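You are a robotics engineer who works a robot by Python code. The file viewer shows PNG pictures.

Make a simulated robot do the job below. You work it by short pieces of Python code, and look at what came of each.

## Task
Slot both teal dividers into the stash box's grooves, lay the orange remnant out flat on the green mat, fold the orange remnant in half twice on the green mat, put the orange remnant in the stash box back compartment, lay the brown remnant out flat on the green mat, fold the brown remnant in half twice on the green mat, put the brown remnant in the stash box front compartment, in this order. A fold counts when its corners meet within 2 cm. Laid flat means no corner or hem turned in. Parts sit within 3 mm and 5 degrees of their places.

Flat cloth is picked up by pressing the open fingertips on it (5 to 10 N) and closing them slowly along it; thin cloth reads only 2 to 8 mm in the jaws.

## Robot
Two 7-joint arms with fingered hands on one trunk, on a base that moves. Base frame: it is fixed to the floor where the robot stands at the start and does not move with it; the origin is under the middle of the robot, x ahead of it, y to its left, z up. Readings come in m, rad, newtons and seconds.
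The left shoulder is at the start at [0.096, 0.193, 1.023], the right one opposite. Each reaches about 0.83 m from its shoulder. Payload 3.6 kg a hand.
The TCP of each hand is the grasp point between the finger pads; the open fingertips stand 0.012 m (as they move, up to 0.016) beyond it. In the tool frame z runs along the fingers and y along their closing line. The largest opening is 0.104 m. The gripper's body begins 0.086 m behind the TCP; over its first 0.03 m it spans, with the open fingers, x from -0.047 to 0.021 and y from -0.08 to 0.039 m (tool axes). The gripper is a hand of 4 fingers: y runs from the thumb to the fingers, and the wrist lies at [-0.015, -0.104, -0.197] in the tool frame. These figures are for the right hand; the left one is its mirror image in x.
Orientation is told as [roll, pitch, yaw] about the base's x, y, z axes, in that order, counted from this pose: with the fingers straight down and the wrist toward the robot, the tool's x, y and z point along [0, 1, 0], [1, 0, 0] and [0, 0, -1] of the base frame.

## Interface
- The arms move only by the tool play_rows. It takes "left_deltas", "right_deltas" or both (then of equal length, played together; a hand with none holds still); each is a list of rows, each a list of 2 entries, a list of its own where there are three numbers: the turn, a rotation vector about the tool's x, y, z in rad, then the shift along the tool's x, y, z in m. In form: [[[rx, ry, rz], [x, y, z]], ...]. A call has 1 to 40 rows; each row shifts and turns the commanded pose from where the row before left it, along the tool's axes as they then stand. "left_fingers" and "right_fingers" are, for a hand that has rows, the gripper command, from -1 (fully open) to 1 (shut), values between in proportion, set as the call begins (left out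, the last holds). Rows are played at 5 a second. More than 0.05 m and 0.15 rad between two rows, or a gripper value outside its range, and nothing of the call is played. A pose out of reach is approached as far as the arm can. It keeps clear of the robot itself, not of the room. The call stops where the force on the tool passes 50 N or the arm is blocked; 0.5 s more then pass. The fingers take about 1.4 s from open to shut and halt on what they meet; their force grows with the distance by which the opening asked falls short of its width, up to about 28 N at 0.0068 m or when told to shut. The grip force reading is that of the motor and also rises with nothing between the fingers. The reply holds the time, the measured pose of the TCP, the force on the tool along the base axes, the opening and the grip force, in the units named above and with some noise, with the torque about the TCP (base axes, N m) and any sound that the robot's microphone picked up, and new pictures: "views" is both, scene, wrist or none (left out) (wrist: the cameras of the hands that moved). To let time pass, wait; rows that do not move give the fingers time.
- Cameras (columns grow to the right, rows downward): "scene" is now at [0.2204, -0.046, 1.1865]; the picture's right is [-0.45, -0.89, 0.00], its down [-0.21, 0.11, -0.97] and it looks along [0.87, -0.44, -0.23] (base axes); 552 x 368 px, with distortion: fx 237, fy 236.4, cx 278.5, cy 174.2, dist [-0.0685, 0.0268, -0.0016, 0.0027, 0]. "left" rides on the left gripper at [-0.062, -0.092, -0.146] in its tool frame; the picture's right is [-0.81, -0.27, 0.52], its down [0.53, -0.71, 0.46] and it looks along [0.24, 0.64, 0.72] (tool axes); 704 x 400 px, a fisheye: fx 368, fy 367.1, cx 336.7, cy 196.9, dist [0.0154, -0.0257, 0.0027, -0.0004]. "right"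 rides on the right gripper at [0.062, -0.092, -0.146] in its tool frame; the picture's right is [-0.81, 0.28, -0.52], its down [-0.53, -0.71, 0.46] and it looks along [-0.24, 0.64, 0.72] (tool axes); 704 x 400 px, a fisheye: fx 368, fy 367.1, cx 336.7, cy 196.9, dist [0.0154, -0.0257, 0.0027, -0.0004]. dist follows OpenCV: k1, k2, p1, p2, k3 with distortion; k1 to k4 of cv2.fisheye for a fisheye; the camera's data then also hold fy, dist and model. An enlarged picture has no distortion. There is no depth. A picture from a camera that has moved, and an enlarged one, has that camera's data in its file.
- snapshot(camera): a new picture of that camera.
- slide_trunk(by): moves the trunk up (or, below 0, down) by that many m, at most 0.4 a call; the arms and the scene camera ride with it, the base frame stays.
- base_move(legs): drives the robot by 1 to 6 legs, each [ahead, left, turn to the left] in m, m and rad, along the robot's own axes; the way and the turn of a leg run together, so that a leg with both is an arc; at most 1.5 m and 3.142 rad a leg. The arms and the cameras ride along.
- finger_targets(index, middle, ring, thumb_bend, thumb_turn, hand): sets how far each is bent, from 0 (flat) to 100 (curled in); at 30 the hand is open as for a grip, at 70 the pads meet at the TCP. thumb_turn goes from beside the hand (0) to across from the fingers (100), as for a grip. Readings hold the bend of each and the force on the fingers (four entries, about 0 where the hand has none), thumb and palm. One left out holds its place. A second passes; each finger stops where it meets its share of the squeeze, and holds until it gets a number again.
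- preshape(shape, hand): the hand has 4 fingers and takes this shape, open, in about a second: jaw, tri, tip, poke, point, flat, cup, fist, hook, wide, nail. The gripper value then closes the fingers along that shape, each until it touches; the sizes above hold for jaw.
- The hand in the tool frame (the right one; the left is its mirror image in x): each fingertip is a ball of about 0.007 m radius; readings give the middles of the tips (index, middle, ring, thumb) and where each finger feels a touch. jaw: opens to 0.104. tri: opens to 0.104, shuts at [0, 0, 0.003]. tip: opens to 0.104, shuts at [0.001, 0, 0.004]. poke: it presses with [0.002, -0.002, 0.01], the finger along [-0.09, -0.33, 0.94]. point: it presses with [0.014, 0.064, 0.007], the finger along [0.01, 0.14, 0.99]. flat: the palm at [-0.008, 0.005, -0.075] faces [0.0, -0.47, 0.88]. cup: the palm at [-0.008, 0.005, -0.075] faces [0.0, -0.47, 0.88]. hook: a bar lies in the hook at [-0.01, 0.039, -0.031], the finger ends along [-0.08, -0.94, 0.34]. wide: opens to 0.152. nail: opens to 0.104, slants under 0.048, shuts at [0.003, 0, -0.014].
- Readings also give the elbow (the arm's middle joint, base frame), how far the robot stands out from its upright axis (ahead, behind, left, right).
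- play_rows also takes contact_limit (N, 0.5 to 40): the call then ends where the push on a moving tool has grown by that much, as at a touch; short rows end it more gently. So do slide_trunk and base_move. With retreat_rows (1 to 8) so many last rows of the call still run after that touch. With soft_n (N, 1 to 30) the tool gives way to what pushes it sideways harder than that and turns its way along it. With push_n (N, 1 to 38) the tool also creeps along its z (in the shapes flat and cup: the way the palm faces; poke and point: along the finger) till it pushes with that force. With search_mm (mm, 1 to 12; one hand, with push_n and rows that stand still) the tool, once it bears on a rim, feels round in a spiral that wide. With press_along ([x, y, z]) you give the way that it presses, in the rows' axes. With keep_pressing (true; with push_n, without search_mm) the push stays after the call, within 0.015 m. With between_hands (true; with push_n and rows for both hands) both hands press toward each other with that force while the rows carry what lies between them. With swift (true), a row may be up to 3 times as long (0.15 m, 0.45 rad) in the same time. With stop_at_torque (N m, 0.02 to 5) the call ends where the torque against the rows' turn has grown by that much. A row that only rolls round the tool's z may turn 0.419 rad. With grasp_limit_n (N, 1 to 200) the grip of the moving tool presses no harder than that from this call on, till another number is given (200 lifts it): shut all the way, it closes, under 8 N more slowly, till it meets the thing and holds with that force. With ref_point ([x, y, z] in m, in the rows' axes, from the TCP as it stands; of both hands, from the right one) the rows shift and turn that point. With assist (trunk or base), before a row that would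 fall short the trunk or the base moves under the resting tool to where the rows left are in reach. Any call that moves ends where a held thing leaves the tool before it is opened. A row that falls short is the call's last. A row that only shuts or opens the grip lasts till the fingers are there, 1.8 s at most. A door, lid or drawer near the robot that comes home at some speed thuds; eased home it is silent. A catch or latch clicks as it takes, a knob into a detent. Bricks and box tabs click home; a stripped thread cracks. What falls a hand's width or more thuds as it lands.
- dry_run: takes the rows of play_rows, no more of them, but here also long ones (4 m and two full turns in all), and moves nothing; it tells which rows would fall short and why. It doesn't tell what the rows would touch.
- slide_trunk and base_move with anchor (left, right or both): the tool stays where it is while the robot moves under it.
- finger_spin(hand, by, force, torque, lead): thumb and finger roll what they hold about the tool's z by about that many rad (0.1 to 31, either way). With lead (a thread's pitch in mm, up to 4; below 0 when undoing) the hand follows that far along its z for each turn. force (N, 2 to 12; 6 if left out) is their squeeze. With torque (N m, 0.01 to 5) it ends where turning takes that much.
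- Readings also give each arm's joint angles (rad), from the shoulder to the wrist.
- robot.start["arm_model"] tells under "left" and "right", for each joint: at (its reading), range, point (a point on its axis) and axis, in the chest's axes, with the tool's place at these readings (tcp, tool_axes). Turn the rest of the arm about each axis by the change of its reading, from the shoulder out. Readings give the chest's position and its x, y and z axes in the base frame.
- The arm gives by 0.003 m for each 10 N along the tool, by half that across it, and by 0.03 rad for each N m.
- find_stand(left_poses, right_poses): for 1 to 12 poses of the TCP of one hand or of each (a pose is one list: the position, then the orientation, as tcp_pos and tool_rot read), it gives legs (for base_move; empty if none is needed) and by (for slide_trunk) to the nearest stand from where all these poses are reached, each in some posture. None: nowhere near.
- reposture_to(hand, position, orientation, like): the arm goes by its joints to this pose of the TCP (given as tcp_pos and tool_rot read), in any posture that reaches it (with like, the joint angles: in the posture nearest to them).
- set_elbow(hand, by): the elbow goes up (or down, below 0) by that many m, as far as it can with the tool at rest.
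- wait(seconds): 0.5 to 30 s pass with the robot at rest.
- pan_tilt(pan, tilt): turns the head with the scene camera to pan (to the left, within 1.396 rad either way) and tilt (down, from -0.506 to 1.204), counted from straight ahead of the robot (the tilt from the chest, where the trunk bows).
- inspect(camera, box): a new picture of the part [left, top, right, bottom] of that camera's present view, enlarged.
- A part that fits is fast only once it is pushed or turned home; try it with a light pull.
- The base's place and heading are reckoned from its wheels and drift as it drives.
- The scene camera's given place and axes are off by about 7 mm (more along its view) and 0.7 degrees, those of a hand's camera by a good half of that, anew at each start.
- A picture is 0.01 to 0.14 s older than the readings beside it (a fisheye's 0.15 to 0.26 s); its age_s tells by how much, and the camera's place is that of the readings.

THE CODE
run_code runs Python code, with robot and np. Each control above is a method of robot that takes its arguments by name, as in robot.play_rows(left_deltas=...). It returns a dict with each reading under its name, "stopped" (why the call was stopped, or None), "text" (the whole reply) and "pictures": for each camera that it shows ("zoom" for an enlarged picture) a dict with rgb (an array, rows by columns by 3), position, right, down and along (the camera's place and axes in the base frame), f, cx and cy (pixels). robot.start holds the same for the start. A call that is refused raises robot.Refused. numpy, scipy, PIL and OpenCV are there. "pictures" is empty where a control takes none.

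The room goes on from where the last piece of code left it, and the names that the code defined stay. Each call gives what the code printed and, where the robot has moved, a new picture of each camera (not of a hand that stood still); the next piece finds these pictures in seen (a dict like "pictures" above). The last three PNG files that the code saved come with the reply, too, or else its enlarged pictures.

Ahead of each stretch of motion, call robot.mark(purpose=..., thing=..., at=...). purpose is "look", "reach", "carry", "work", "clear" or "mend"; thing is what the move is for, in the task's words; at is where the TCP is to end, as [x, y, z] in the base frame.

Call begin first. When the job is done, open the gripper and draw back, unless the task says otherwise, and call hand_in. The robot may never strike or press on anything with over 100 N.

Request:
begin()

```text
The code runs in /workdir/runs/start0.
t: 0.0
left_tcp_pos: [0.5236, 0.1223, 1.0532]
left_tool_rot: [0.0, -0.002, 0.001]
left_force: [0.1, 0.1, -0.1]
left_moment: [0.0, -0.02, 0.0]
left_opening: 0.1037
left_gripper_force: 0.1
left_shape: jaw
left_bend: [30.0, 30.0, 30.0, 30.0, 97.0]
left_finger forces: [0.1, 0.1, 0.0, 0.0, 0.0, 0.0]
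left_fingertips: [[-0.0067, 0.0572, 0.0033], [0.0116, 0.0584, 0.0045], [0.0281, 0.0596, 0.0001], [-0.0002, -0.059, 0.0017]]
left_joint angles: [2.304, 0.607, -0.885, 1.89, 1.215, -2.011, 1.044]
left_elbow: [0.361, 0.3517, 1.0655]
right_tcp_pos: [0.3968, -0.2771, 1.0798]
right_tool_rot: [0.0, -0.001, 0.001]
right_force: [0.6, 0.7, 1.0]
right_moment: [-0.01, 0.02, -0.01]
right_opening: 0.1037
right_gripper_force: 0.0
right_shape: jaw
right_bend: [30.0, 30.0, 30.0, 30.0, 97.0]
right_finger forces: [0.1, 0.0, 0.1, 0.0, 0.0, 0.0]
right_fingertips: [[0.0058, 0.0587, 0.0023], [-0.0111, 0.0595, 0.0039], [-0.0282, 0.0592, -0.0001], [-0.0009, -0.0596, 0.0023]]
right_joint angles: [0.956, 2.117, 0.372, 2.15, 2.007, -1.29, 0.709]
right_elbow: [0.0696, -0.453, 1.1955]
trunk travel left (down, up): [-0.25, 0.286]
robot x, y, heading: [-0.0021, 0.0002, -0.002]
stands out: [0.6, 0.292, 0.428, 0.533]
chest position: [0.0805, -0.0005, 1.0358]
chest axes: [[0.8012, 0.0, -0.5984], [0.0, 1.0, 0.0], [0.5984, 0.0, 0.8012]]
head pan, tilt: [-0.473, 0.234]
at 0 s; pictures: scene, right, left
```

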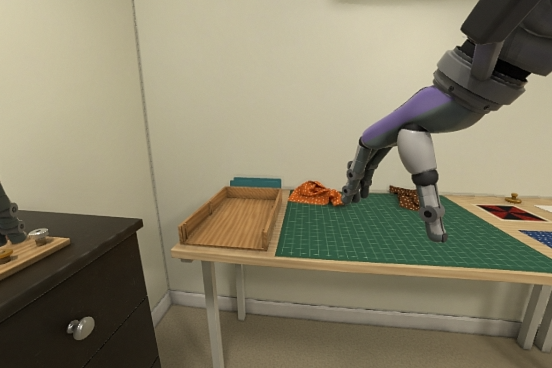

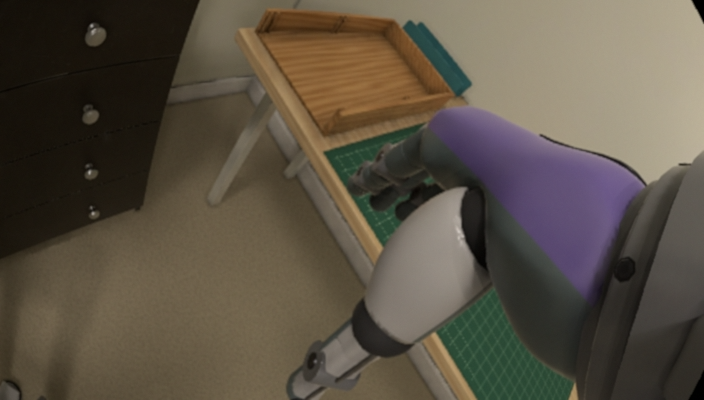

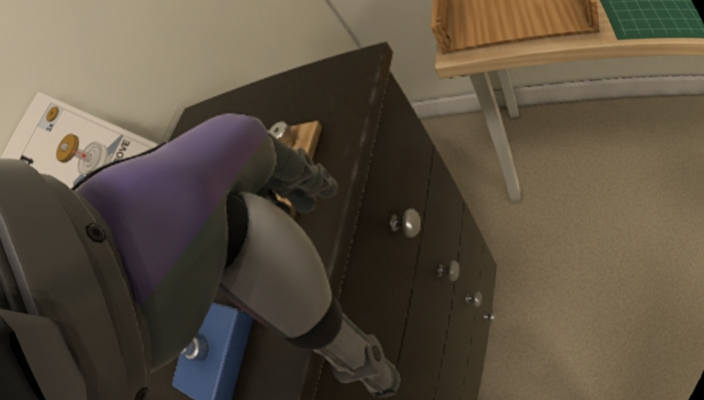

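```python
import json
s=robot.start
for k,v in s.items():
    if k not in ('pictures','text'): print(k, v)
for k,p in s['pictures'].items():
    print(k,{a:(b if a!='rgb' else b.shape) for a,b in p.items()})
r=robot.inspect(camera='scene',box=[160,160,350,286])
print(r['text'])
print({a:(b if a!='rgb' else b.shape) for a,b in r['pictures']['zoom'].items()})
```

```text
stopped None
t 0.0
left_tcp_pos [0.5236, 0.1223, 1.0532]
left_tool_rot [0.0, -0.002, 0.001]
left_force [0.1, 0.1, -0.1]
left_moment [0.0, -0.02, 0.0]
left_opening 0.1037
left_gripper_force 0.1
left_shape jaw
left_bend [30.0, 30.0, 30.0, 30.0, 97.0]
left_finger forces [0.1, 0.1, 0.0, 0.0, 0.0, 0.0]
left_fingertips [[-0.0067, 0.0572, 0.0033], [0.0116, 0.0584, 0.0045], [0.0281, 0.0596, 0.0001], [-0.0002, -0.059, 0.0017]]
left_joint angles [2.304, 0.607, -0.885, 1.89, 1.215, -2.011, 1.044]
left_elbow [0.361, 0.3517, 1.0655]
right_tcp_pos [0.3968, -0.2771, 1.0798]
right_tool_rot [0.0, -0.001, 0.001]
right_force [0.6, 0.7, 1.0]
right_moment [-0.01, 0.02, -0.01]
right_opening 0.1037
right_gripper_force 0.0
right_shape jaw
right_bend [30.0, 30.0, 30.0, 30.0, 97.0]
right_finger forces [0.1, 0.0, 0.1, 0.0, 0.0, 0.0]
right_fingertips [[0.0058, 0.0587, 0.0023], [-0.0111, 0.0595, 0.0039], [-0.0282, 0.0592, -0.0001], [-0.0009, -0.0596, 0.0023]]
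right_joint angles [0.956, 2.117, 0.372, 2.15, 2.007, -1.29, 0.709]
right_elbow [0.0696, -0.453, 1.1955]
trunk travel left (down, up) [-0.25, 0.286]
robot x, y, heading [-0.0021, 0.0002, -0.002]
stands out [0.6, 0.292, 0.428, 0.533]
chest position [0.0805, -0.0005, 1.0358]
chest axes [[0.8012, 0.0, -0.5984], [0.0, 1.0, 0.0], [0.5984, 0.0, 0.8012]]
head pan, tilt [-0.473, 0.234]
arm_model {'left': {'at': [2.30366, 0.60825, -0.88558, 1.88967, 1.21545, -2.0101, 1.04406], 'range': [[-1.15192, 2.96706], [-0.40143, 2.56563], [-2.56563, 2.56563], [0.03491, 2.51327], [-2.86234, 2.86234], [-2.00713, 2.00713], [-3.00197, 3.00197]], 'point': [[0.02, 0.1246, 0.0], [0.02, 0.1926, 0.0], [0.0771, 0.2461, 0.0514], [0.2076, 0.3524, 0.1936], [0.1977, 0.2902, 0.267], [0.1427, 0.137, 0.3759], [0.1955, 0.137, 0.3605]], 'axis': [[0.0, -1.0, 0.0], [-0.6689, 0.0, 0.7433], [-0.61, -0.5714, -0.549], [0.7867, -0.5194, -0.3336], [0.281, 0.7825, -0.5556], [-0.2416, -0.5026, -0.8301], [-0.9601, -0.0002, 0.2796]], 'slides': [False, False, False, False, False, False, False], 'tcp': [0.3444, 0.122, 0.2804], 'tool_axes': [[-0.0002, 1.0, 0.0001], [0.8011, 0.0001, 0.5986], [0.5986, 0.0002, -0.8011]]}, 'right': {'at': [0.95679, 2.11761, 0.37141, 2.15007, 2.00783, -1.29015, 0.7086], 'range': [[-1.15192, 2.96706], [-0.40143, 2.56563], [-2.56563, 2.56563], [0.03491, 2.51327], [-2.86234, 2.86234], [-2.00713, 2.00713], [-3.00197, 3.00197]], 'point': [[0.02, -0.1246, 0.0], [0.02, -0.1926, 0.0], [-0.0198, -0.2726, 0.028], [-0.1043, -0.4536, 0.1209], [-0.0669, -0.4138, 0.2006], [0.0251, -0.2913, 0.3226], [0.0779, -0.2913, 0.3072]], 'axis': [[0.0, -1.0, 0.0], [-0.5761, 0.0, -0.8173], [-0.425, -0.8542, 0.2996], [-0.8597, 0.4845, 0.1619], [0.4698, 0.6255, 0.6229], [0.1822, -0.7591, 0.6249], [0.9601, 0.0002, -0.2798]],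 'slides': [False, False, False, False, False, False, False], 'tcp': [0.2269, -0.2763, 0.227], 'tool_axes': [[-0.0002, 1.0, -0.0003], [0.8012, 0.0003, 0.5984], [0.5984, -0.0001, -0.8012]]}}
scene {'position': array([ 0.2204, -0.046 ,  1.1865]), 'right': array([-0.4549, -0.8906,  0.    ]), 'down': array([-0.2064,  0.1054, -0.9728]), 'along': array([ 0.8663, -0.4425, -0.2318]), 'f': 237.0, 'cx': 278.5, 'cy': 174.2, 'fy': 236.4, 'dist': array([-0.0685,  0.0268, -0.0016,  0.0027,  0.    ]), 'model': 'radial', 'age_s': 0.022, 'rgb': (368, 552, 3)}
right {'position': array([ 0.3051, -0.2133,  1.2287]), 'right': array([ 0.2769, -0.81  ,  0.517 ]), 'down': array([-0.7126, -0.5341, -0.455 ]), 'along': array([ 0.6446, -0.2424, -0.7251]), 'f': 368.0, 'cx': 336.7, 'cy': 196.9, 'fy': 367.1, 'dist': array([ 0.0154, -0.0257,  0.0027, -0.0004]), 'model': 'fisheye', 'age_s': 0.205, 'rgb': (400, 704, 3)}
left {'position': array([0.4316, 0.0607, 1.1989]), 'right': array([-0.2746, -0.8096, -0.5187]), 'down': array([-0.7119,  0.5338, -0.4563]), 'along': array([ 0.6464,  0.244 , -0.7229]), 'f': 368.0, 'cx': 336.7, 'cy': 196.9, 'fy': 367.1, 'dist': array([ 0.0154, -0.0257,  0.0027, -0.0004]), 'model': 'fisheye', 'age_s': 0.225, 'rgb': (400, 704, 3)}
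2.82 times; it has an f, cx and cy of its own
{'position': array([ 0.2204, -0.046 ,  1.1865]), 'right': array([-0.4549, -0.8906,  0.    ]), 'down': array([-0.2064,  0.1054, -0.9728]), 'along': array([ 0.8663, -0.4425, -0.2318]), 'f': 669.4, 'cx': 346.6, 'cy': 42.5, 'age_s': 0.022, 'rgb': (372, 552, 3)}
at 0 s; pictures: 002_zoom.png
```

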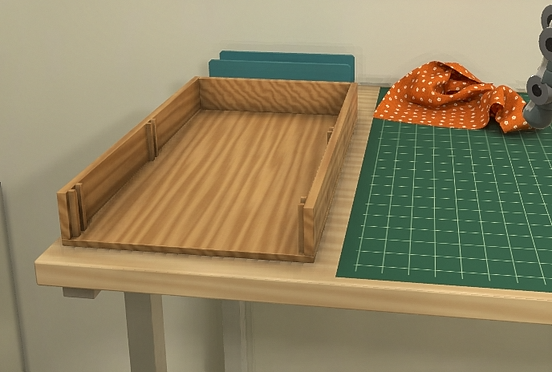

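```python
import cv2, numpy as np
from PIL import Image
from scipy.spatial.transform import Rotation as Rot
np.set_printoptions(precision=4,suppress=True,linewidth=160)
def ray(p,u,v):
    fx=p['f']; fy=p.get('fy',fx)
    K=np.array([[fx,0,p['cx']],[0,fy,p['cy']],[0,0,1.]])
    pt=np.array([[[u,v]]],float)
    m=p.get('model')
    if m=='fisheye':
        xd=(u-p['cx'])/fx; yd=(v-p['cy'])/fy
        rd=np.hypot(xd,yd); th=rd; k=p['dist']
        for _ in range(20):
            th=rd/(1+k[0]*th**2+k[1]*th**4+k[2]*th**6+k[3]*th**8)
        d=np.array([xd/max(rd,1e-9)*np.sin(th),yd/max(rd,1e-9)*np.sin(th),np.cos(th)])
    elif m=='radial':
        x,y=cv2.undistortPointsIter(pt,K,np.array(p['dist'],float),None,None,(3,100,1e-10))[0,0]
        d=np.array([x,y,1])
    else:
        d=np.array([(u-p['cx'])/fx,(v-p['cy'])/fy,1])
    w=d[0]*np.array(p['right'])+d[1]*np.array(p['down'])+d[2]*np.array(p['along'])
    return np.array(p['position']),w/np.linalg.norm(w)
def hit(p,u,v,z):
    o,d=ray(p,u,v); return o+d*(z-o[2])/d[2]
def proj(p,P):
    P=np.atleast_2d(np.array(P,float))-np.array(p['position'])
    x=P@np.array(p['right']);y=P@np.array(p['down']);z=P@np.array(p['along'])
    fx=p['f']; fy=p.get('fy',fx); m=p.get('model')
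    if m=='fisheye':
        r=np.hypot(x,y); th=np.arctan2(r,z); k=p['dist']
        td=th*(1+k[0]*th**2+k[1]*th**4+k[2]*th**6+k[3]*th**8)
        a=x/np.maximum(r,1e-9)*td; b=y/np.maximum(r,1e-9)*td
    elif m=='radial':
        a=x/z;b=y/z;k=p['dist'];r2=a*a+b*b
        f=1+k[0]*r2+k[1]*r2**2+k[4]*r2**3
        a,b=a*f+2*k[2]*a*b+k[3]*(r2+2*a*a), b*f+k[2]*(r2+2*b*b)+2*k[3]*a*b
    else: a=x/z;b=y/z
    return np.stack([a*fx+p['cx'],b*fy+p['cy']],-1).squeeze()
def tri(obs):
    A=np.zeros((3,3));b=np.zeros(3);L=[]
    for p,u,v in obs:
        o,d=ray(p,u,v);M=np.eye(3)-np.outer(d,d);A+=M;b+=M@o;L.append((o,M))
    X=np.linalg.solve(A,b)
    return X,[round(float(np.linalg.norm(M@(X-o))),4) for o,M in L]
def save(img,name,k=1):
    im=Image.fromarray(np.asarray(img).astype(np.uint8))
    if k!=1: im=im.resize((int(im.width*k),int(im.height*k)),Image.BICUBIC)
    im.save(name)
def zoom(cam,box):
    return robot.inspect(camera=cam,box=[int(b) for b in box])['pictures']['zoom']
P0=robot.start['pictures']
Z0=r['pictures']['zoom']
Z1=zoom('scene',[210,165,302,226])
Z2=zoom('scene',[360,160,552,288])
Z3=zoom('right',[230,0,480,160])
for z in (0.72,0.75,0.8,0.85):
    print(z,[hit(P0['scene'],u,v,z)[:2] for u,v in [(172,251),(276,256),(550,272),(291,190),(440,194)]])
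```

```text
0.72 [array([ 1.0658, -0.0435]), array([ 0.8725, -0.369 ]), array([ 0.3911, -1.0847]), array([ 1.5224, -0.8041]), array([ 1.0049, -1.6015])]
0.75 [array([ 1.0115, -0.0437]), array([ 0.8306, -0.3483]), array([ 0.3801, -1.0179]), array([ 1.4386, -0.7554]), array([ 0.9545, -1.5015])]
0.8 [array([ 0.9208, -0.0439]), array([ 0.7607, -0.3136]), array([ 0.3618, -0.9066]), array([ 1.2991, -0.6741]), array([ 0.8704, -1.3347])]
0.85 [array([ 0.8302, -0.0442]), array([ 0.6908, -0.279 ]), array([ 0.3435, -0.7952]), array([ 1.1595, -0.5929]), array([ 0.7863, -1.168 ])]
at 0 s; pictures: 003_zoom.png, 004_zoom.png, 005_zoom.png
```

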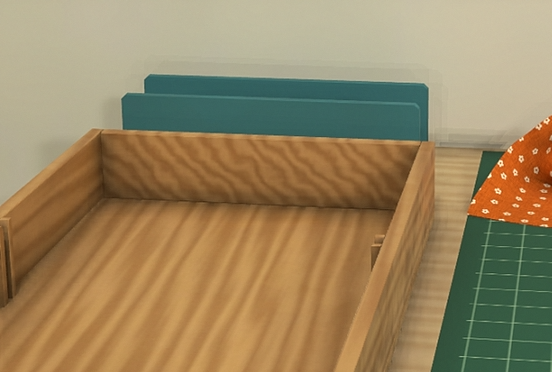

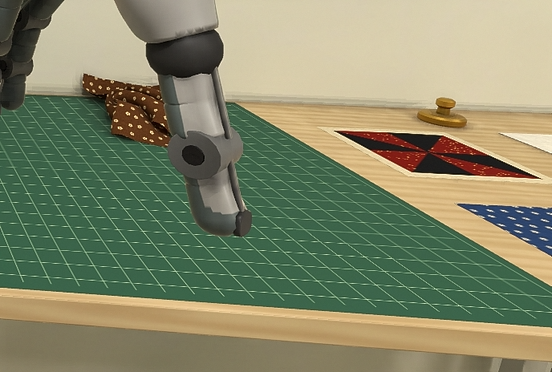

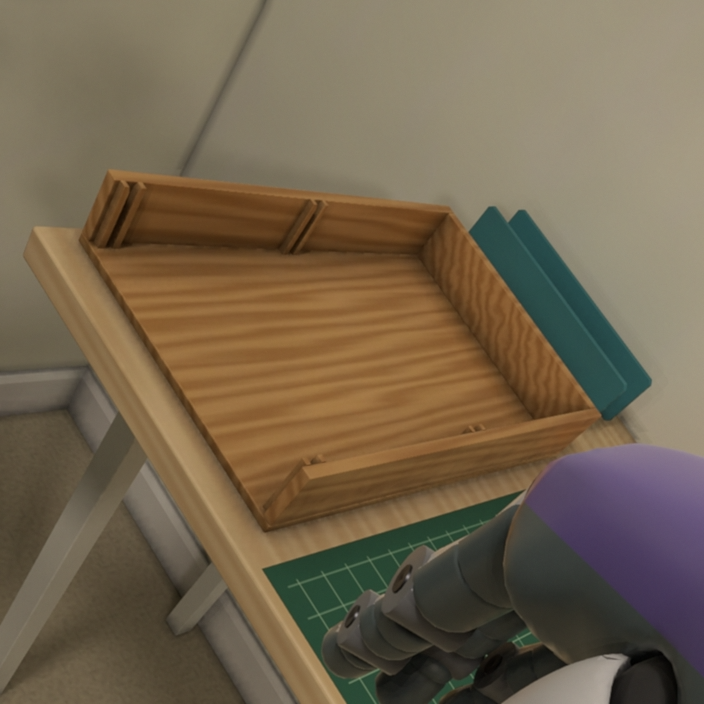

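```python
pts={'matFL':((336,276),(263,568)),'boxLFtop':((58,192),(108,170)),'tableFL':((35,262),(35,227)),'boxBLtop':((197,77),(449,207)),'boxBRtop':((358,83),(601,415)),'boxRFbot':((313,263),(268,531)),'boxRFtop':((314,208),(313,477)),'d1L':((209,60),(493,206)),'d2L':((220,51),(524,208)),'d2R':((354,55),(652,382))}
for k,(a,b) in pts.items():
    print(k,*tri([(Z0,*a),(Z3,*b)]))
print(tri([(Z0,336,276),(P0['left'],617,39)]))
print(tri([(Z0,35,262),(P0['left'],436,57)]))
print(tri([(Z3,263,568),(P0['left'],617,39)]))
```

```text
matFL [ 0.7423 -0.3018  0.8136] [0.0009, 0.0009]
boxLFtop [ 0.9132 -0.0707  0.8785] [0.0019, 0.0019]
tableFL [ 0.9024 -0.0423  0.813 ] [0.0017, 0.0017]
boxBLtop [ 1.2358 -0.2995  0.8856] [0.002, 0.002]
boxBRtop [ 1.0989 -0.5155  0.8836] [0.0012, 0.0012]
boxRFbot [ 0.7819 -0.2948  0.8081] [0.0007, 0.0007]
boxRFtop [ 0.7756 -0.2934  0.8733] [0.0001, 0.0001]
d1L [ 1.3071 -0.3403  0.89  ] [0.0039, 0.0039]
d2L [ 1.3582 -0.3745  0.8909] [0.0033, 0.0033]
d2R [ 1.2036 -0.5641  0.8977] [0.0024, 0.0024]
(array([ 0.7319, -0.2942,  0.8189]), [0.0034, 0.0034])
(array([ 0.8845, -0.0463,  0.8304]), [0.0069, 0.0069])
(array([ 0.7407, -0.3016,  0.8094]), [0.0034, 0.0034])
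at 0 s; pictures: none, as the robot has not moved
```

```python
X,e=tri([(P0['scene'],143,219),(P0['left'],388,43)]);print(X,e)
zd=X[2]
print([hit(P0['scene'],u,v,zd) for u,v in [(143,219),(0,290),(20,211)]])
print([hit(P0['left'],u,v,zd) for u,v in [(388,43),(312,399),(185,108),(340,280)]])
print('floor',[hit(P0['left'],u,v,0) for u,v in [(495,263),(478,399),(515,199),(513,117)]])
print('floor R',[hit(P0['right'],u,v,0) for u,v in [(140,208),(0,257),(213,203),(290,176)]])
print('floor S',[hit(P0['scene'],u,v,0) for u,v in [(241,320),(165,307),(525,349),(545,352)]])
th0=-0.575
U=np.array([np.cos(th0),np.sin(th0),0]);V=np.array([-np.sin(th0),np.cos(th0),0])
def uv(P): P=np.array(P); return np.array([P@U,P@V,P[2]])
for n,(u,v) in dict(matFL=(276,256),matBL=(291,190),matBR=(440,194),matFR=(551,266),brown=(405,200),orange=(315,198)).items(): print(n,uv(hit(P0['scene'],u,v,0.81)))
print(uv(X))
```

```text
[0.8112 0.0112 0.9565] [0.0029, 0.0029]
[array([0.8167, 0.0096, 0.9565]), array([0.6347, 0.1772, 0.9565]), array([1.013 , 0.3054, 0.9565])]
[array([0.8076, 0.0137, 0.9565]), array([0.4895, 0.2196, 0.9565]), array([1.0534, 0.3635, 0.9565]), array([0.5713, 0.1653, 0.9565])]
floor [array([0.8662, 0.0294, 0.    ]), array([0.4884, 0.2748, 0.    ]), array([ 1.0296, -0.1528,  0.    ]), array([ 1.34  , -0.3593,  0.    ])]
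floor R [array([0.8425, 0.043 , 0.    ]), array([0.3912, 0.3586, 0.    ]), array([ 1.0258, -0.1716,  0.    ]), array([ 1.3491, -0.3874,  0.    ])]
floor S [array([ 1.3516, -0.3668,  0.    ]), array([1.6638, 0.0471, 0.    ]), array([ 0.4864, -1.6405,  0.    ]), array([ 0.4386, -1.7112,  0.    ])]
matFL [0.7934 0.1487 0.81  ]
matBL [1.4245 0.1392 0.81  ]
matBR [ 1.4241 -0.6279  0.81  ]
matFR [ 0.8088 -0.5753  0.81  ]
brown [ 1.314  -0.4075  0.81  ]
orange [1.3056 0.0174 0.81  ]
[0.6747 0.4506 0.9565]
at 0 s; pictures: none, as the robot has not moved
```

```python
robot.mark(purpose='look',thing='floor in front of the table',at=[0.5236,0.1223,1.0532])
r=robot.pan_tilt(pan=-0.3,tilt=1.15)
print(r['text'])
PF=r['pictures']['scene']
print(hit(P0['right'],8,390,0.1))
```

```text
t: 1.6
left_tcp_pos: [0.5236, 0.1223, 1.0532]
left_tool_rot: [0.0, -0.002, 0.001]
left_force: [0.5, 0.3, -0.2]
left_moment: [-0.04, -0.02, 0.0]
left_opening: 0.1037
left_gripper_force: 0.1
left_shape: jaw
left_bend: [30.0, 30.0, 30.0, 30.0, 97.0]
left_finger forces: [0.0, 0.1, 0.1, 0.0, 0.0, 0.0]
left_fingertips: [[-0.0067, 0.0572, 0.0033], [0.0116, 0.0584, 0.0045], [0.0281, 0.0596, 0.0001], [-0.0002, -0.059, 0.0017]]
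left_joint angles: [2.304, 0.607, -0.885, 1.89, 1.215, -2.011, 1.044]
left_elbow: [0.361, 0.3517, 1.0655]
right_tcp_pos: [0.3968, -0.2771, 1.0798]
right_tool_rot: [0.0, -0.001, 0.001]
right_force: [-0.7, 1.2, -0.1]
right_moment: [0.02, 0.0, 0.03]
right_opening: 0.1037
right_gripper_force: 0.1
right_shape: jaw
right_bend: [30.0, 30.0, 30.0, 30.0, 97.0]
right_finger forces: [0.0, 0.0, 0.0, 0.0, 0.1, 0.1]
right_fingertips: [[0.0058, 0.0587, 0.0023], [-0.0111, 0.0595, 0.0039], [-0.0282, 0.0592, -0.0001], [-0.0009, -0.0596, 0.0023]]
right_joint angles: [0.956, 2.117, 0.372, 2.15, 2.007, -1.29, 0.709]
right_elbow: [0.0696, -0.453, 1.1955]
trunk travel left (down, up): [-0.25, 0.286]
robot x, y, heading: [-0.0021, 0.0002, -0.002]
stands out: [0.6, 0.292, 0.428, 0.533]
chest position: [0.0805, -0.0005, 1.0358]
chest axes: [[0.8012, 0.0, -0.5984], [0.0, 1.0, 0.0], [0.5984, 0.0, 0.8012]]
head pan, tilt: [-0.298, 1.148]
[0.0689 0.0831 0.1   ]
at 2 s; pictures: scene
```

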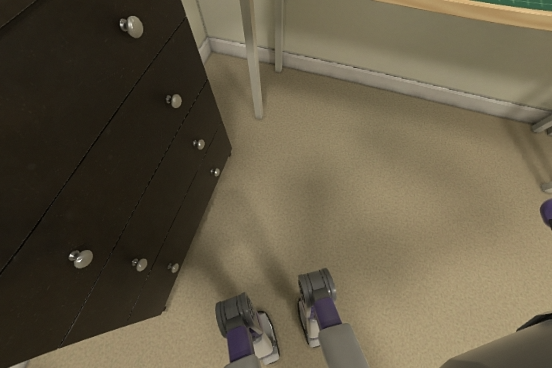

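```python
for z in (0.4,0.5): print([hit(PF,u,v,z) for u,v in [(232,297),(316,270)]])
print([uv(hit(PF,u,v,0)) for u,v in [(231,153),(164,310),(260,118),(279,71),(548,190),(535,130)]])
R0=np.array([[0,1,0],[1,0,0],[0,0,-1.]]).T
def rpy2R(a): return Rot.from_euler('xyz',a).as_matrix()@R0
def R2rpy(R): return Rot.from_matrix(R@R0.T).as_euler('xyz')
def W(u,v,z): return u*U+v*V+np.array([0,0,z])
def pose(u,v,z,yaw=0,pitch=0,roll=0): return list(map(float,W(u,v,z)))+[roll,pitch,th0+yaw]
for name,ps in dict(div=[pose(1.28,0.31,0.88),pose(1.34,0.31,0.88),pose(1.34,0.31,0.98)],
   mid=[pose(1.28,0.31,0.88),pose(1.28,0.31,0.98),pose(1.0,0.31,0.87),pose(1.0,0.31,0.97)],
   all=[pose(1.34,0.31,0.88),pose(1.34,0.31,0.98),pose(1.0,0.31,0.87),pose(0.81,0.31,0.87),pose(0.81,0.31,0.97)]).items():
    try:
        x=robot.find_stand(left_poses=ps); print(name,x['text'])
    except Exception as e: print(name,e)
```

```text
[array([0.1825, 0.1156, 0.4   ]), array([ 0.1815, -0.1249,  0.4   ])]
[array([0.1836, 0.0966, 0.5   ]), array([ 0.1827, -0.1098,  0.5   ])]
[array([0.6981, 0.502 , 0.    ]), array([-0.0854,  0.5154,  0.    ]), array([0.9601, 0.4226, 0.    ]), array([1.3514, 0.4201, 0.    ]), array([ 0.9355, -1.1318,  0.    ]), array([ 1.3213, -1.1303,  0.    ])]
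div legs: [[0.6, -0.375, 0.0], [0.0, 0.0, -0.524]]
by: 0.0
mid legs: [[0.525, -0.45, 0.0], [0.0, 0.0, -0.524]]
by: 0.0
all legs: [[0.6, -0.525, 0.0], [0.0, 0.0, -0.524]]
by: 0.2
at 2 s; pictures: scene
```

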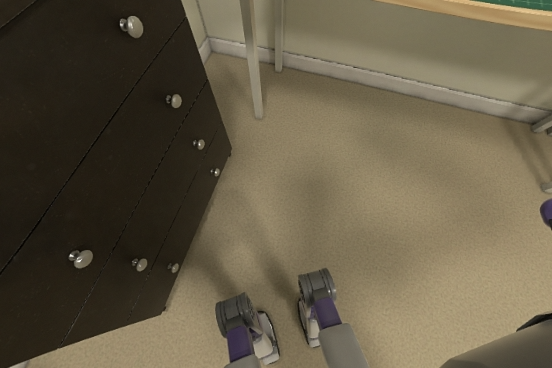

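```python
S={}
def upd(r):
    for k,v in r.items():
        if k not in('pictures','text'): S[k]=v
    return r
upd(r)
def brief(r,hands=('left','right')):
    print('t',r.get('t'),'stopped',r.get('stopped'),'base',r.get('robot x, y, heading'),'chest',r.get('chest position'))
    for h in hands:
        if h+'_tcp_pos' in r:
            print(h,'uv',uv(r[h+'_tcp_pos']),'rot',r[h+'_tool_rot'],'F',r[h+'_force'],'M',r[h+'_moment'],'open',r[h+'_opening'],'gf',r[h+'_gripper_force'],'ff',r[h+'_finger forces'],'elb',uv(r[h+'_elbow']),'q',r[h+'_joint angles'])
    for k in r:
        if 'sound' in k or 'heard' in k or 'note' in k or 'touch' in k: print(k,r[k])
def leg_to(u,v,head):
    x,y,h=S['robot x, y, heading']
    d=W(u,v,0)[:2]-np.array([x,y]); c,s_=np.cos(h),np.sin(h)
    d=np.array([c*d[0]+s_*d[1],-s_*d[0]+c*d[1]]); t=head-h
    c,s_=np.cos(t/2),np.sin(t/2); k=1/np.sinc(t/2/np.pi)
    return [float(k*(c*d[0]+s_*d[1])),float(k*(-s_*d[0]+c*d[1])),float(t)]
lg=leg_to(0.59,-0.02,th0);print(lg)
robot.mark(purpose='reach',thing='teal divider',at=list(map(float,W(0.59+0.524,0.10,1.053))))
r=upd(robot.base_move(legs=[lg]));print(r['text'])
r=upd(robot.pan_tilt(pan=0.6,tilt=0.6))
PA=r['pictures']['scene']
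print(uv(list(S['robot x, y, heading'][:2])+[0]))
PL=robot.snapshot(camera='left')['pictures']['left']
PR=robot.snapshot(camera='right')['pictures']['right']
```

```text
[0.5701368322014155, -0.18807341639065492, -0.573]
t: 5.2
left_tcp_pos: [0.9906, -0.5223, 1.053]
left_tool_rot: [0.0, 0.0, -0.57]
left_force: [0.4, -0.2, 0.2]
left_moment: [-0.02, 0.02, 0.02]
left_opening: 0.1037
left_gripper_force: 0.1
left_shape: jaw
left_bend: [30.0, 30.0, 30.0, 30.0, 97.0]
left_finger forces: [0.1, 0.0, 0.0, 0.0, 0.0, 0.1]
left_fingertips: [[-0.0067, 0.0572, 0.0033], [0.0116, 0.0584, 0.0045], [0.0281, 0.0596, 0.0001], [-0.0002, -0.059, 0.0017]]
left_joint angles: [2.304, 0.607, -0.885, 1.89, 1.215, -2.011, 1.044]
left_elbow: [0.9789, -0.2392, 1.0661]
right_tcp_pos: [0.6693, -0.7886, 1.0803]
right_tool_rot: [0.001, -0.001, -0.57]
right_force: [1.1, 0.1, 0.2]
right_moment: [-0.01, 0.04, 0.01]
right_opening: 0.1037
right_gripper_force: 0.1
right_shape: jaw
right_bend: [30.0, 30.0, 30.0, 30.0, 97.0]
right_finger forces: [0.0, 0.0, 0.1, 0.1, 0.0, 0.0]
right_fingertips: [[0.0058, 0.0587, 0.0023], [-0.0111, 0.0595, 0.0039], [-0.0282, 0.0592, -0.0001], [-0.0009, -0.0596, 0.0023]]
right_joint angles: [0.956, 2.117, 0.372, 2.15, 2.007, -1.29, 0.709]
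right_elbow: [0.3007, -0.7574, 1.1931]
trunk travel left (down, up): [-0.25, 0.286]
robot x, y, heading: [0.4898, -0.3393, -0.567]
stands out: [0.6, 0.292, 0.428, 0.533]
chest position: [0.5536, -0.3841, 1.0345]
chest axes: [[0.6738, -0.4332, -0.5986], [0.5408, 0.8412, 0.0001], [0.5035, -0.3238, 0.801]]
head pan, tilt: [-0.298, 1.148]
[ 0.5959 -0.0185  0.    ]
at 7 s; pictures: scene, right, left
```

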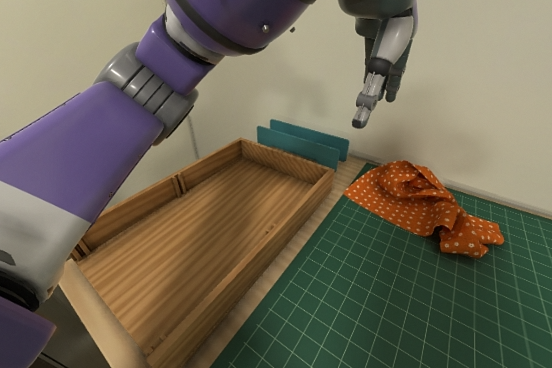

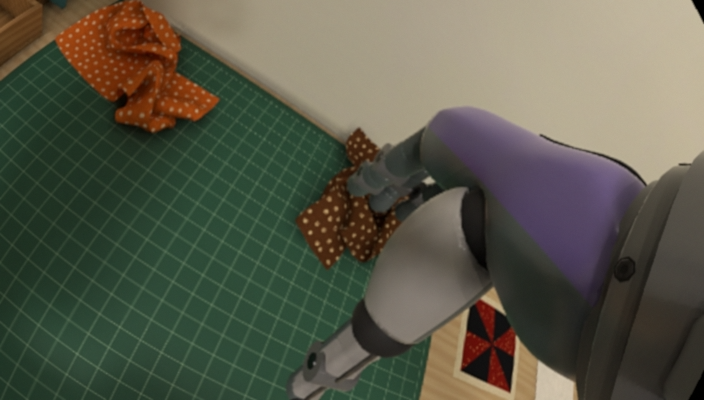

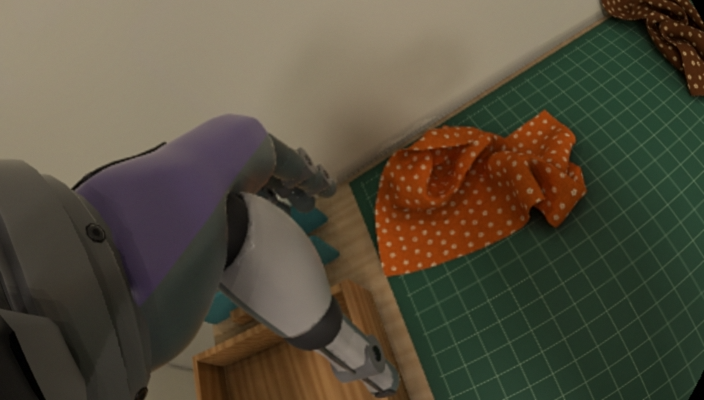

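```python
ZA1=zoom('scene',[235,105,365,192])
ZA2=zoom('scene',[140,150,300,257])
ZA3=zoom('left',[180,180,400,400])
```

```text
at 7 s; pictures: 017_zoom.png, 018_zoom.png, 019_zoom.png
```

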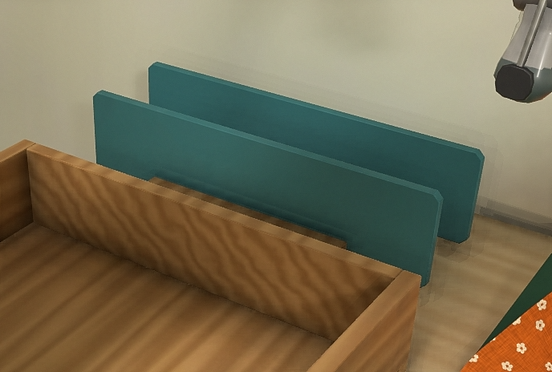

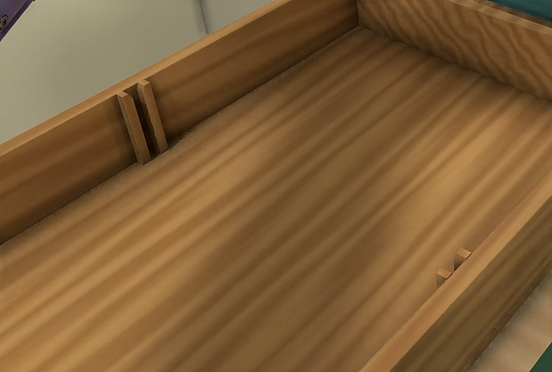

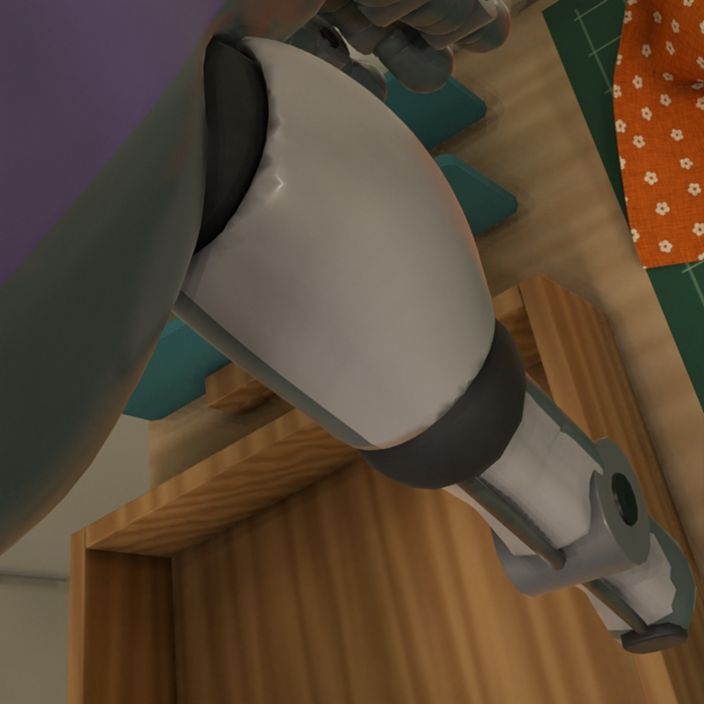

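```python
ZT=0.81
def rect(p,u0,u1,v0,v1,z=None,res=0.001):
    z=ZT if z is None else z
    us=np.arange(u1,u0,-res); vs=np.arange(v1,v0,-res)
    UU,VV=np.meshgrid(us,vs,indexing='ij')
    P=UU.reshape(-1,1)*U+VV.reshape(-1,1)*V+np.array([0,0,z])
    q=proj(p,P); ok=((P-p['position'])@p['along'])/np.linalg.norm(P-p['position'],axis=1)>(0.15 if p.get('model')=='fisheye' else 0.45)
    q[~ok]=-10
    q=q.reshape(len(us),len(vs),2).astype(np.float32)
    return cv2.remap(np.ascontiguousarray(p['rgb']),q[...,0],q[...,1],cv2.INTER_CUBIC)
a=rect(PA,0.75,1.5,-0.6,0.5);b=rect(PL,0.75,1.5,-0.6,0.5);c=rect(PR,0.75,1.5,-0.6,0.5)
save(a,'a.png');save(b,'b.png');save(c,'c.png')
```

```text
at 7 s; pictures: a.png, b.png, c.png
```

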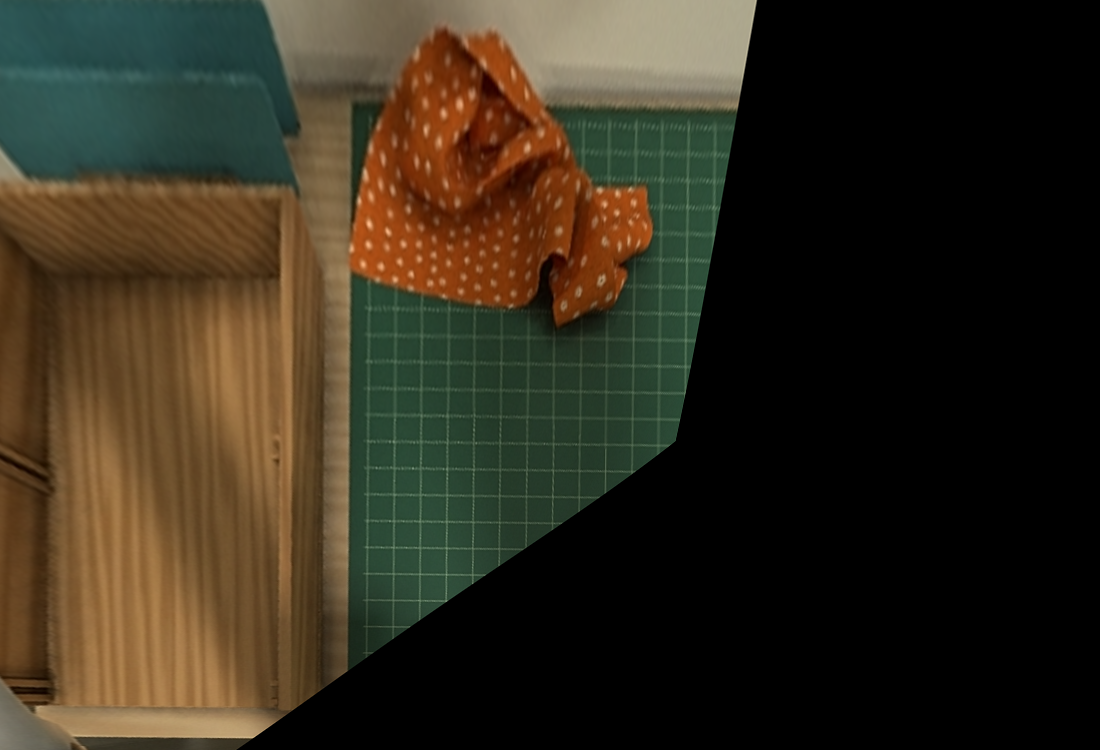

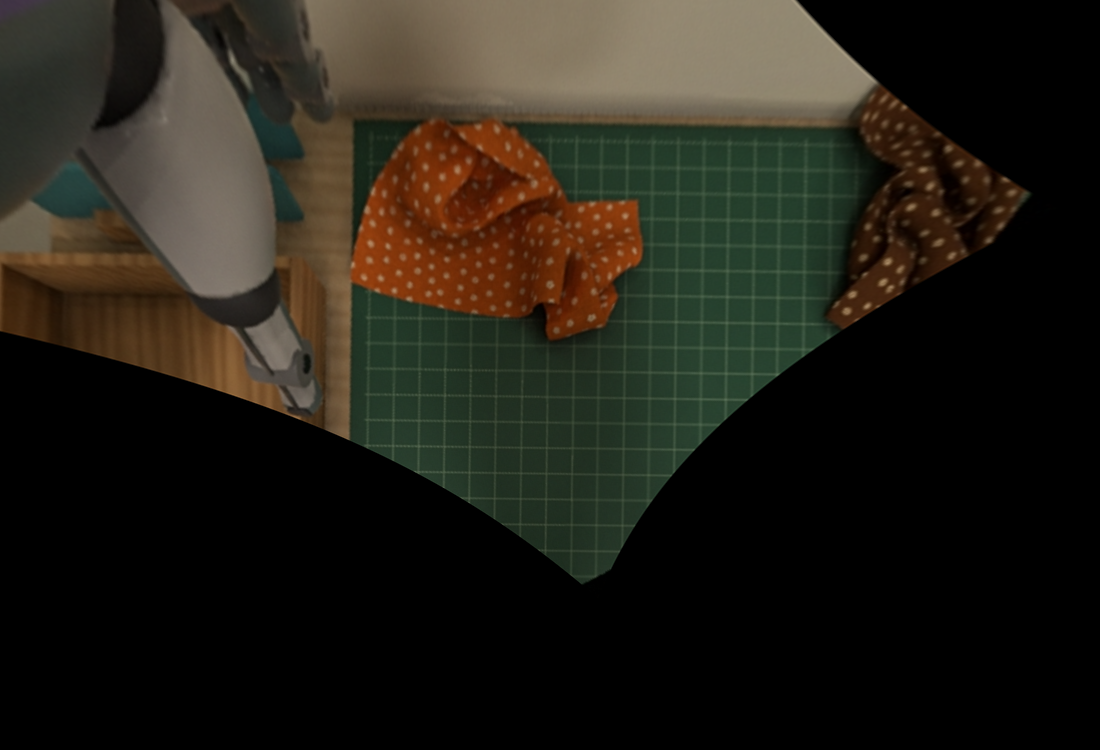

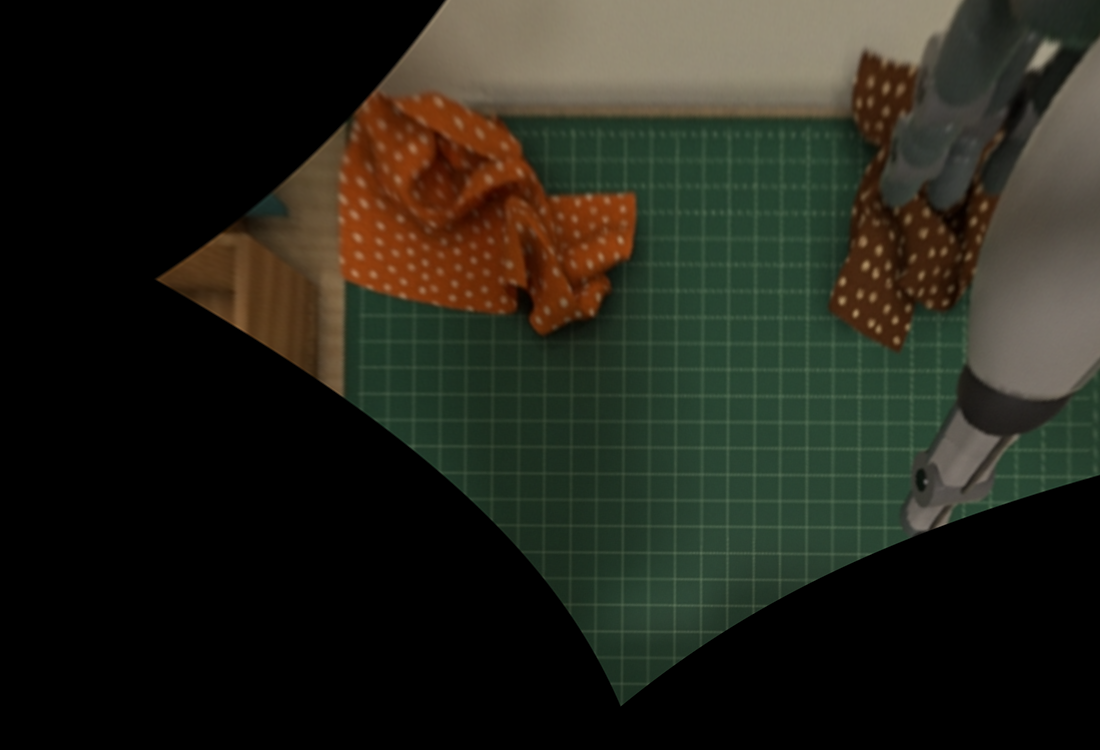

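```python
from scipy import ndimage as ndi, optimize as opt
def crosses(p,u0=0.75,u1=1.5,v0=-0.7,v1=0.25,z=None):
    z=ZT if z is None else z
    im=rect(p,u0,u1,v0,v1,z).astype(np.float32)
    g=im.mean(2); gr=(im[...,1]>im[...,0]*1.08)&(im[...,1]>im[...,2]*1.05)&(g>15)
    m=ndi.minimum_filter(ndi.binary_closing(gr,iterations=2).astype(np.uint8),17)>0
    lg=np.log(g+10)
    h=-ndi.gaussian_filter(lg,(1.3,5),order=(2,0)); v=-ndi.gaussian_filter(lg,(5,1.3),order=(0,2))
    sc=np.sqrt(np.maximum(h,0)*np.maximum(v,0))*m
    mx=(sc==ndi.maximum_filter(sc,15))&(sc>0.006)
    out=[]
    for y,x in zip(*np.nonzero(mx)):
        if not(1<y<h.shape[0]-2 and 1<x<h.shape[1]-2): continue
        dy=0.5*(h[y-1,x]-h[y+1,x])/(h[y-1,x]-2*h[y,x]+h[y+1,x]-1e-12); dx=0.5*(v[y,x-1]-v[y,x+1])/(v[y,x-1]-2*v[y,x]+v[y,x+1]-1e-12)
        if abs(dy)<1 and abs(dx)<1: out.append([u1-(y+dy)*0.001,v1-(x+dx)*0.001])
    out=np.array(out)
    return out,proj(p,out[:,:1]*U+out[:,1:]*V+np.array([0,0,z]))
def index(c,seed,ij,s=0.026):
    # i grows toward the robot, j to the right
    k=np.argmin(np.linalg.norm(c-seed,axis=1)); A=None
    IJ=np.round((c[k]-c)/s)+ij; pred=c[k]-(IJ-ij)*s
    for R_ in (0.07,0.12,0.2,0.3,0.5,0.9):
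        ok=(np.linalg.norm(c-c[k],axis=1)<R_)&(np.linalg.norm(pred-c,axis=1)<(0.005 if A is None else 0.003))
        A,_=cv2.findHomography(c[ok],IJ[ok],0)
        f=cv2.perspectiveTransform(c[None],A)[0]; IJ=np.round(f)
        pred=cv2.perspectiveTransform(IJ[None],np.linalg.inv(A))[0]
    ok=np.linalg.norm(pred-c,axis=1)<0.0015
    return ok,IJ,A
OBS=[]
for nm,p,seed,ij in [('scene',PA,(1.5-0.389,0.5-0.474),(10,4)),('left',PL,(1.5-0.396,0.5-0.471),(10,4)),('right',PR,(1.5-0.395,0.5-0.466),(10,4))]:
    c,px=crosses(p); ok,IJ,A=index(c,np.array(seed),np.array(ij))
    o=cv2.perspectiveTransform(np.array([[[0,0],[10,4],[10,14.]]]),np.linalg.inv(A))[0]
    print(nm,len(c),ok.sum(),IJ[ok].min(0),IJ[ok].max(0),o.ravel())
    OBS.append((nm,p,px[ok],IJ[ok],0))
```

```text
scene 267 126 [-0. -0.] [19. 13.] [ 1.38    0.1302  1.1107  0.0259  1.1064 -0.2372]
left 374 168 [ 0. -0.] [16. 19.] [ 1.363   0.1292  1.1047  0.0299  1.1012 -0.2256]
right 662 266 [ 0. -0.] [21. 28.] [ 1.3682  0.1366  1.1062  0.0341  1.1046 -0.2279]
at 7 s; pictures: none, as the robot has not moved
```

```python
CAL={k:np.zeros(6) for k in('scene','left','right')}
def corr(p,nm,c=None):
    c=CAL[nm] if c is None else c
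    q=dict(p); M=np.stack([p['right'],p['down'],p['along']],1)
    Uu,_,Vt=np.linalg.svd(M); M=Uu@Vt
    q['position']=np.array(p['position'])+M@c[:3]
    M2=M@Rot.from_rotvec(c[3:]).as_matrix()
    q['right'],q['down'],q['along']=M2[:,0],M2[:,1],M2[:,2]; q['raw']=p; q['nm']=nm
    return q
def gridP(g,IJ,z,s):
    a=g[2]; e1=np.array([np.cos(a),np.sin(a)]); e2=np.array([-np.sin(a),np.cos(a)])
    c=g[:2]-IJ[:,:1]*s*e1-IJ[:,1:]*s*e2
    return c[:,:1]*U+c[:,1:]*V+np.array([0,0,z])
EXTRA=[]
def bundle(sfix=None,zprior=None,verbose=True):
    ns=max(o[4] for o in OBS)+1; n=len(OBS)
    def unpack(x): return {k:x[6*i:6*i+6] for i,k in enumerate(('scene','left','right'))},x[18],x[19],x[20:20+3*ns].reshape(ns,3),x[20+3*ns:].reshape(n,6)
    def res(x,parts=False):
        C,z,s,G,E=unpack(x); R=[]
        for i,(nm,p,px,IJ,st) in enumerate(OBS):
            e=(proj(corr(p,nm,C[nm]+E[i]),gridP(G[st],IJ,z,s))-px).ravel()
            R.append(e/0.3*min(1,np.sqrt(60/len(px))))
            if parts: print(nm,st,len(px),'rms px',round(float(np.sqrt((e**2).mean())),3),E[i])
        R.append(C['scene']/np.array([.004,.004,.007,.007,.007,.007]))
        for k in('left','right'): R.append(C[k]/np.array([.0025,.0025,.004,.004,.004,.004]))
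        R.append((E/np.array([.0005]*3+[.0012]*3)).ravel())
        R.append((G[:,:2]-np.array([1.36,0.13])).ravel()/0.1)
        if sfix: R.append([(s-sfix)/1e-5])
        if zprior: R.append([(z-zprior[0])/zprior[1]])
        for f in EXTRA: R.append(f(C,z))
        return np.concatenate(R)
    x0=np.r_[np.zeros(18),0.82,0.025,np.tile([1.36,0.13,0],ns),np.zeros(6*n)]
    o=opt.least_squares(res,x0,x_scale=0.001,loss='soft_l1',f_scale=2)
    C,z,s,G,E=unpack(o.x); cov=np.linalg.inv(o.jac.T@o.jac); sd=np.sqrt(np.diag(cov))
    if verbose:
        res(o.x,True); print('cost',o.cost,'z',z,sd[18],'s',s,sd[19],'G',G,sd[20:23])
        for k in C: print(k,C[k])
    return C,z,s,G
bundle(); C,z,s,G=bundle(sfix=0.025)
```

```text
scene 0 126 rms px 0.135 [-0.      0.      0.     -0.0002  0.     -0.0001]
left 0 168 rms px 0.155 [-0.0001 -0.0001 -0.0001 -0.0002  0.0002 -0.0004]
right 0 266 rms px 0.17 [-0.0001  0.0001  0.      0.      0.0002  0.0002]
cost 51.24292798997804 z 0.8163586509883987 0.00573743966045125 s 0.025589493117004047 0.00030686516871688164 G [[ 1.3595  0.1271 -0.0088]] [0.0062 0.0033 0.0029]
scene [-0.0003  0.0003  0.0056 -0.0074  0.0007 -0.0031]
left [-0.0013 -0.0024 -0.0054 -0.0018  0.0019 -0.0049]
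right [-0.0018  0.0019  0.0028  0.0001  0.0021  0.0023]
scene 0 126 rms px 0.135 [ 0.     -0.      0.     -0.0002  0.     -0.0001]
left 0 168 rms px 0.155 [ 0.     -0.0001 -0.0001 -0.0002  0.0002 -0.0004]
right 0 266 rms px 0.17 [-0.0001  0.      0.      0.      0.0002  0.0002]
cost 53.01829496742685 z 0.8262294890644373 0.0026323812852971423 s 0.025000583836641985 1.0002006363148625e-05 G [[ 1.3484  0.1226 -0.0087]] [0.0025 0.0023 0.0029]
scene [ 0.0026 -0.0016  0.0044 -0.0073  0.0008 -0.0032]
left [ 0.0009 -0.0018 -0.0087 -0.0019  0.002  -0.0049]
right [-0.0046  0.0001  0.0014  0.0002  0.002   0.0023]
at 7 s; pictures: none, as the robot has not moved
```

```python
C,z,s,G=bundle(sfix=0.0254); CAL.update(C); ZT=z
ZB1=zoom('scene',[298,125,360,185]); 
ZB2=zoom('scene',[232,110,294,170])
ZB3=zoom('left',[290,195,370,310])
for n,Z in (('a',ZB1),('b',ZB2),('c',ZB3)): print(Z['rgb'].shape); save(Z['rgb'],n+'.png',2 if n!='c' else 1)
```

```text
scene 0 126 rms px 0.135 [ 0.     -0.      0.     -0.0002  0.     -0.0001]
left 0 168 rms px 0.155 [-0.     -0.0001 -0.0001 -0.0002  0.0002 -0.0004]
right 0 266 rms px 0.17 [-0.0001  0.0001  0.      0.      0.0002  0.0002]
cost 51.432231869920656 z 0.819566357990157 0.002474837641773097 s 0.025400198887434163 9.995580186145565e-06 G [[ 1.3559  0.1256 -0.0087]] [0.0025 0.0022 0.0029]
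scene [ 0.0006 -0.0003  0.0052 -0.0074  0.0007 -0.0031]
left [-0.0006 -0.0023 -0.0065 -0.0018  0.0019 -0.0049]
right [-0.0026  0.0013  0.0024  0.0002  0.002   0.0023]
(372, 552, 3)
(372, 552, 3)
(704, 704, 3)
at 7 s; pictures: a.png, b.png, c.png
```

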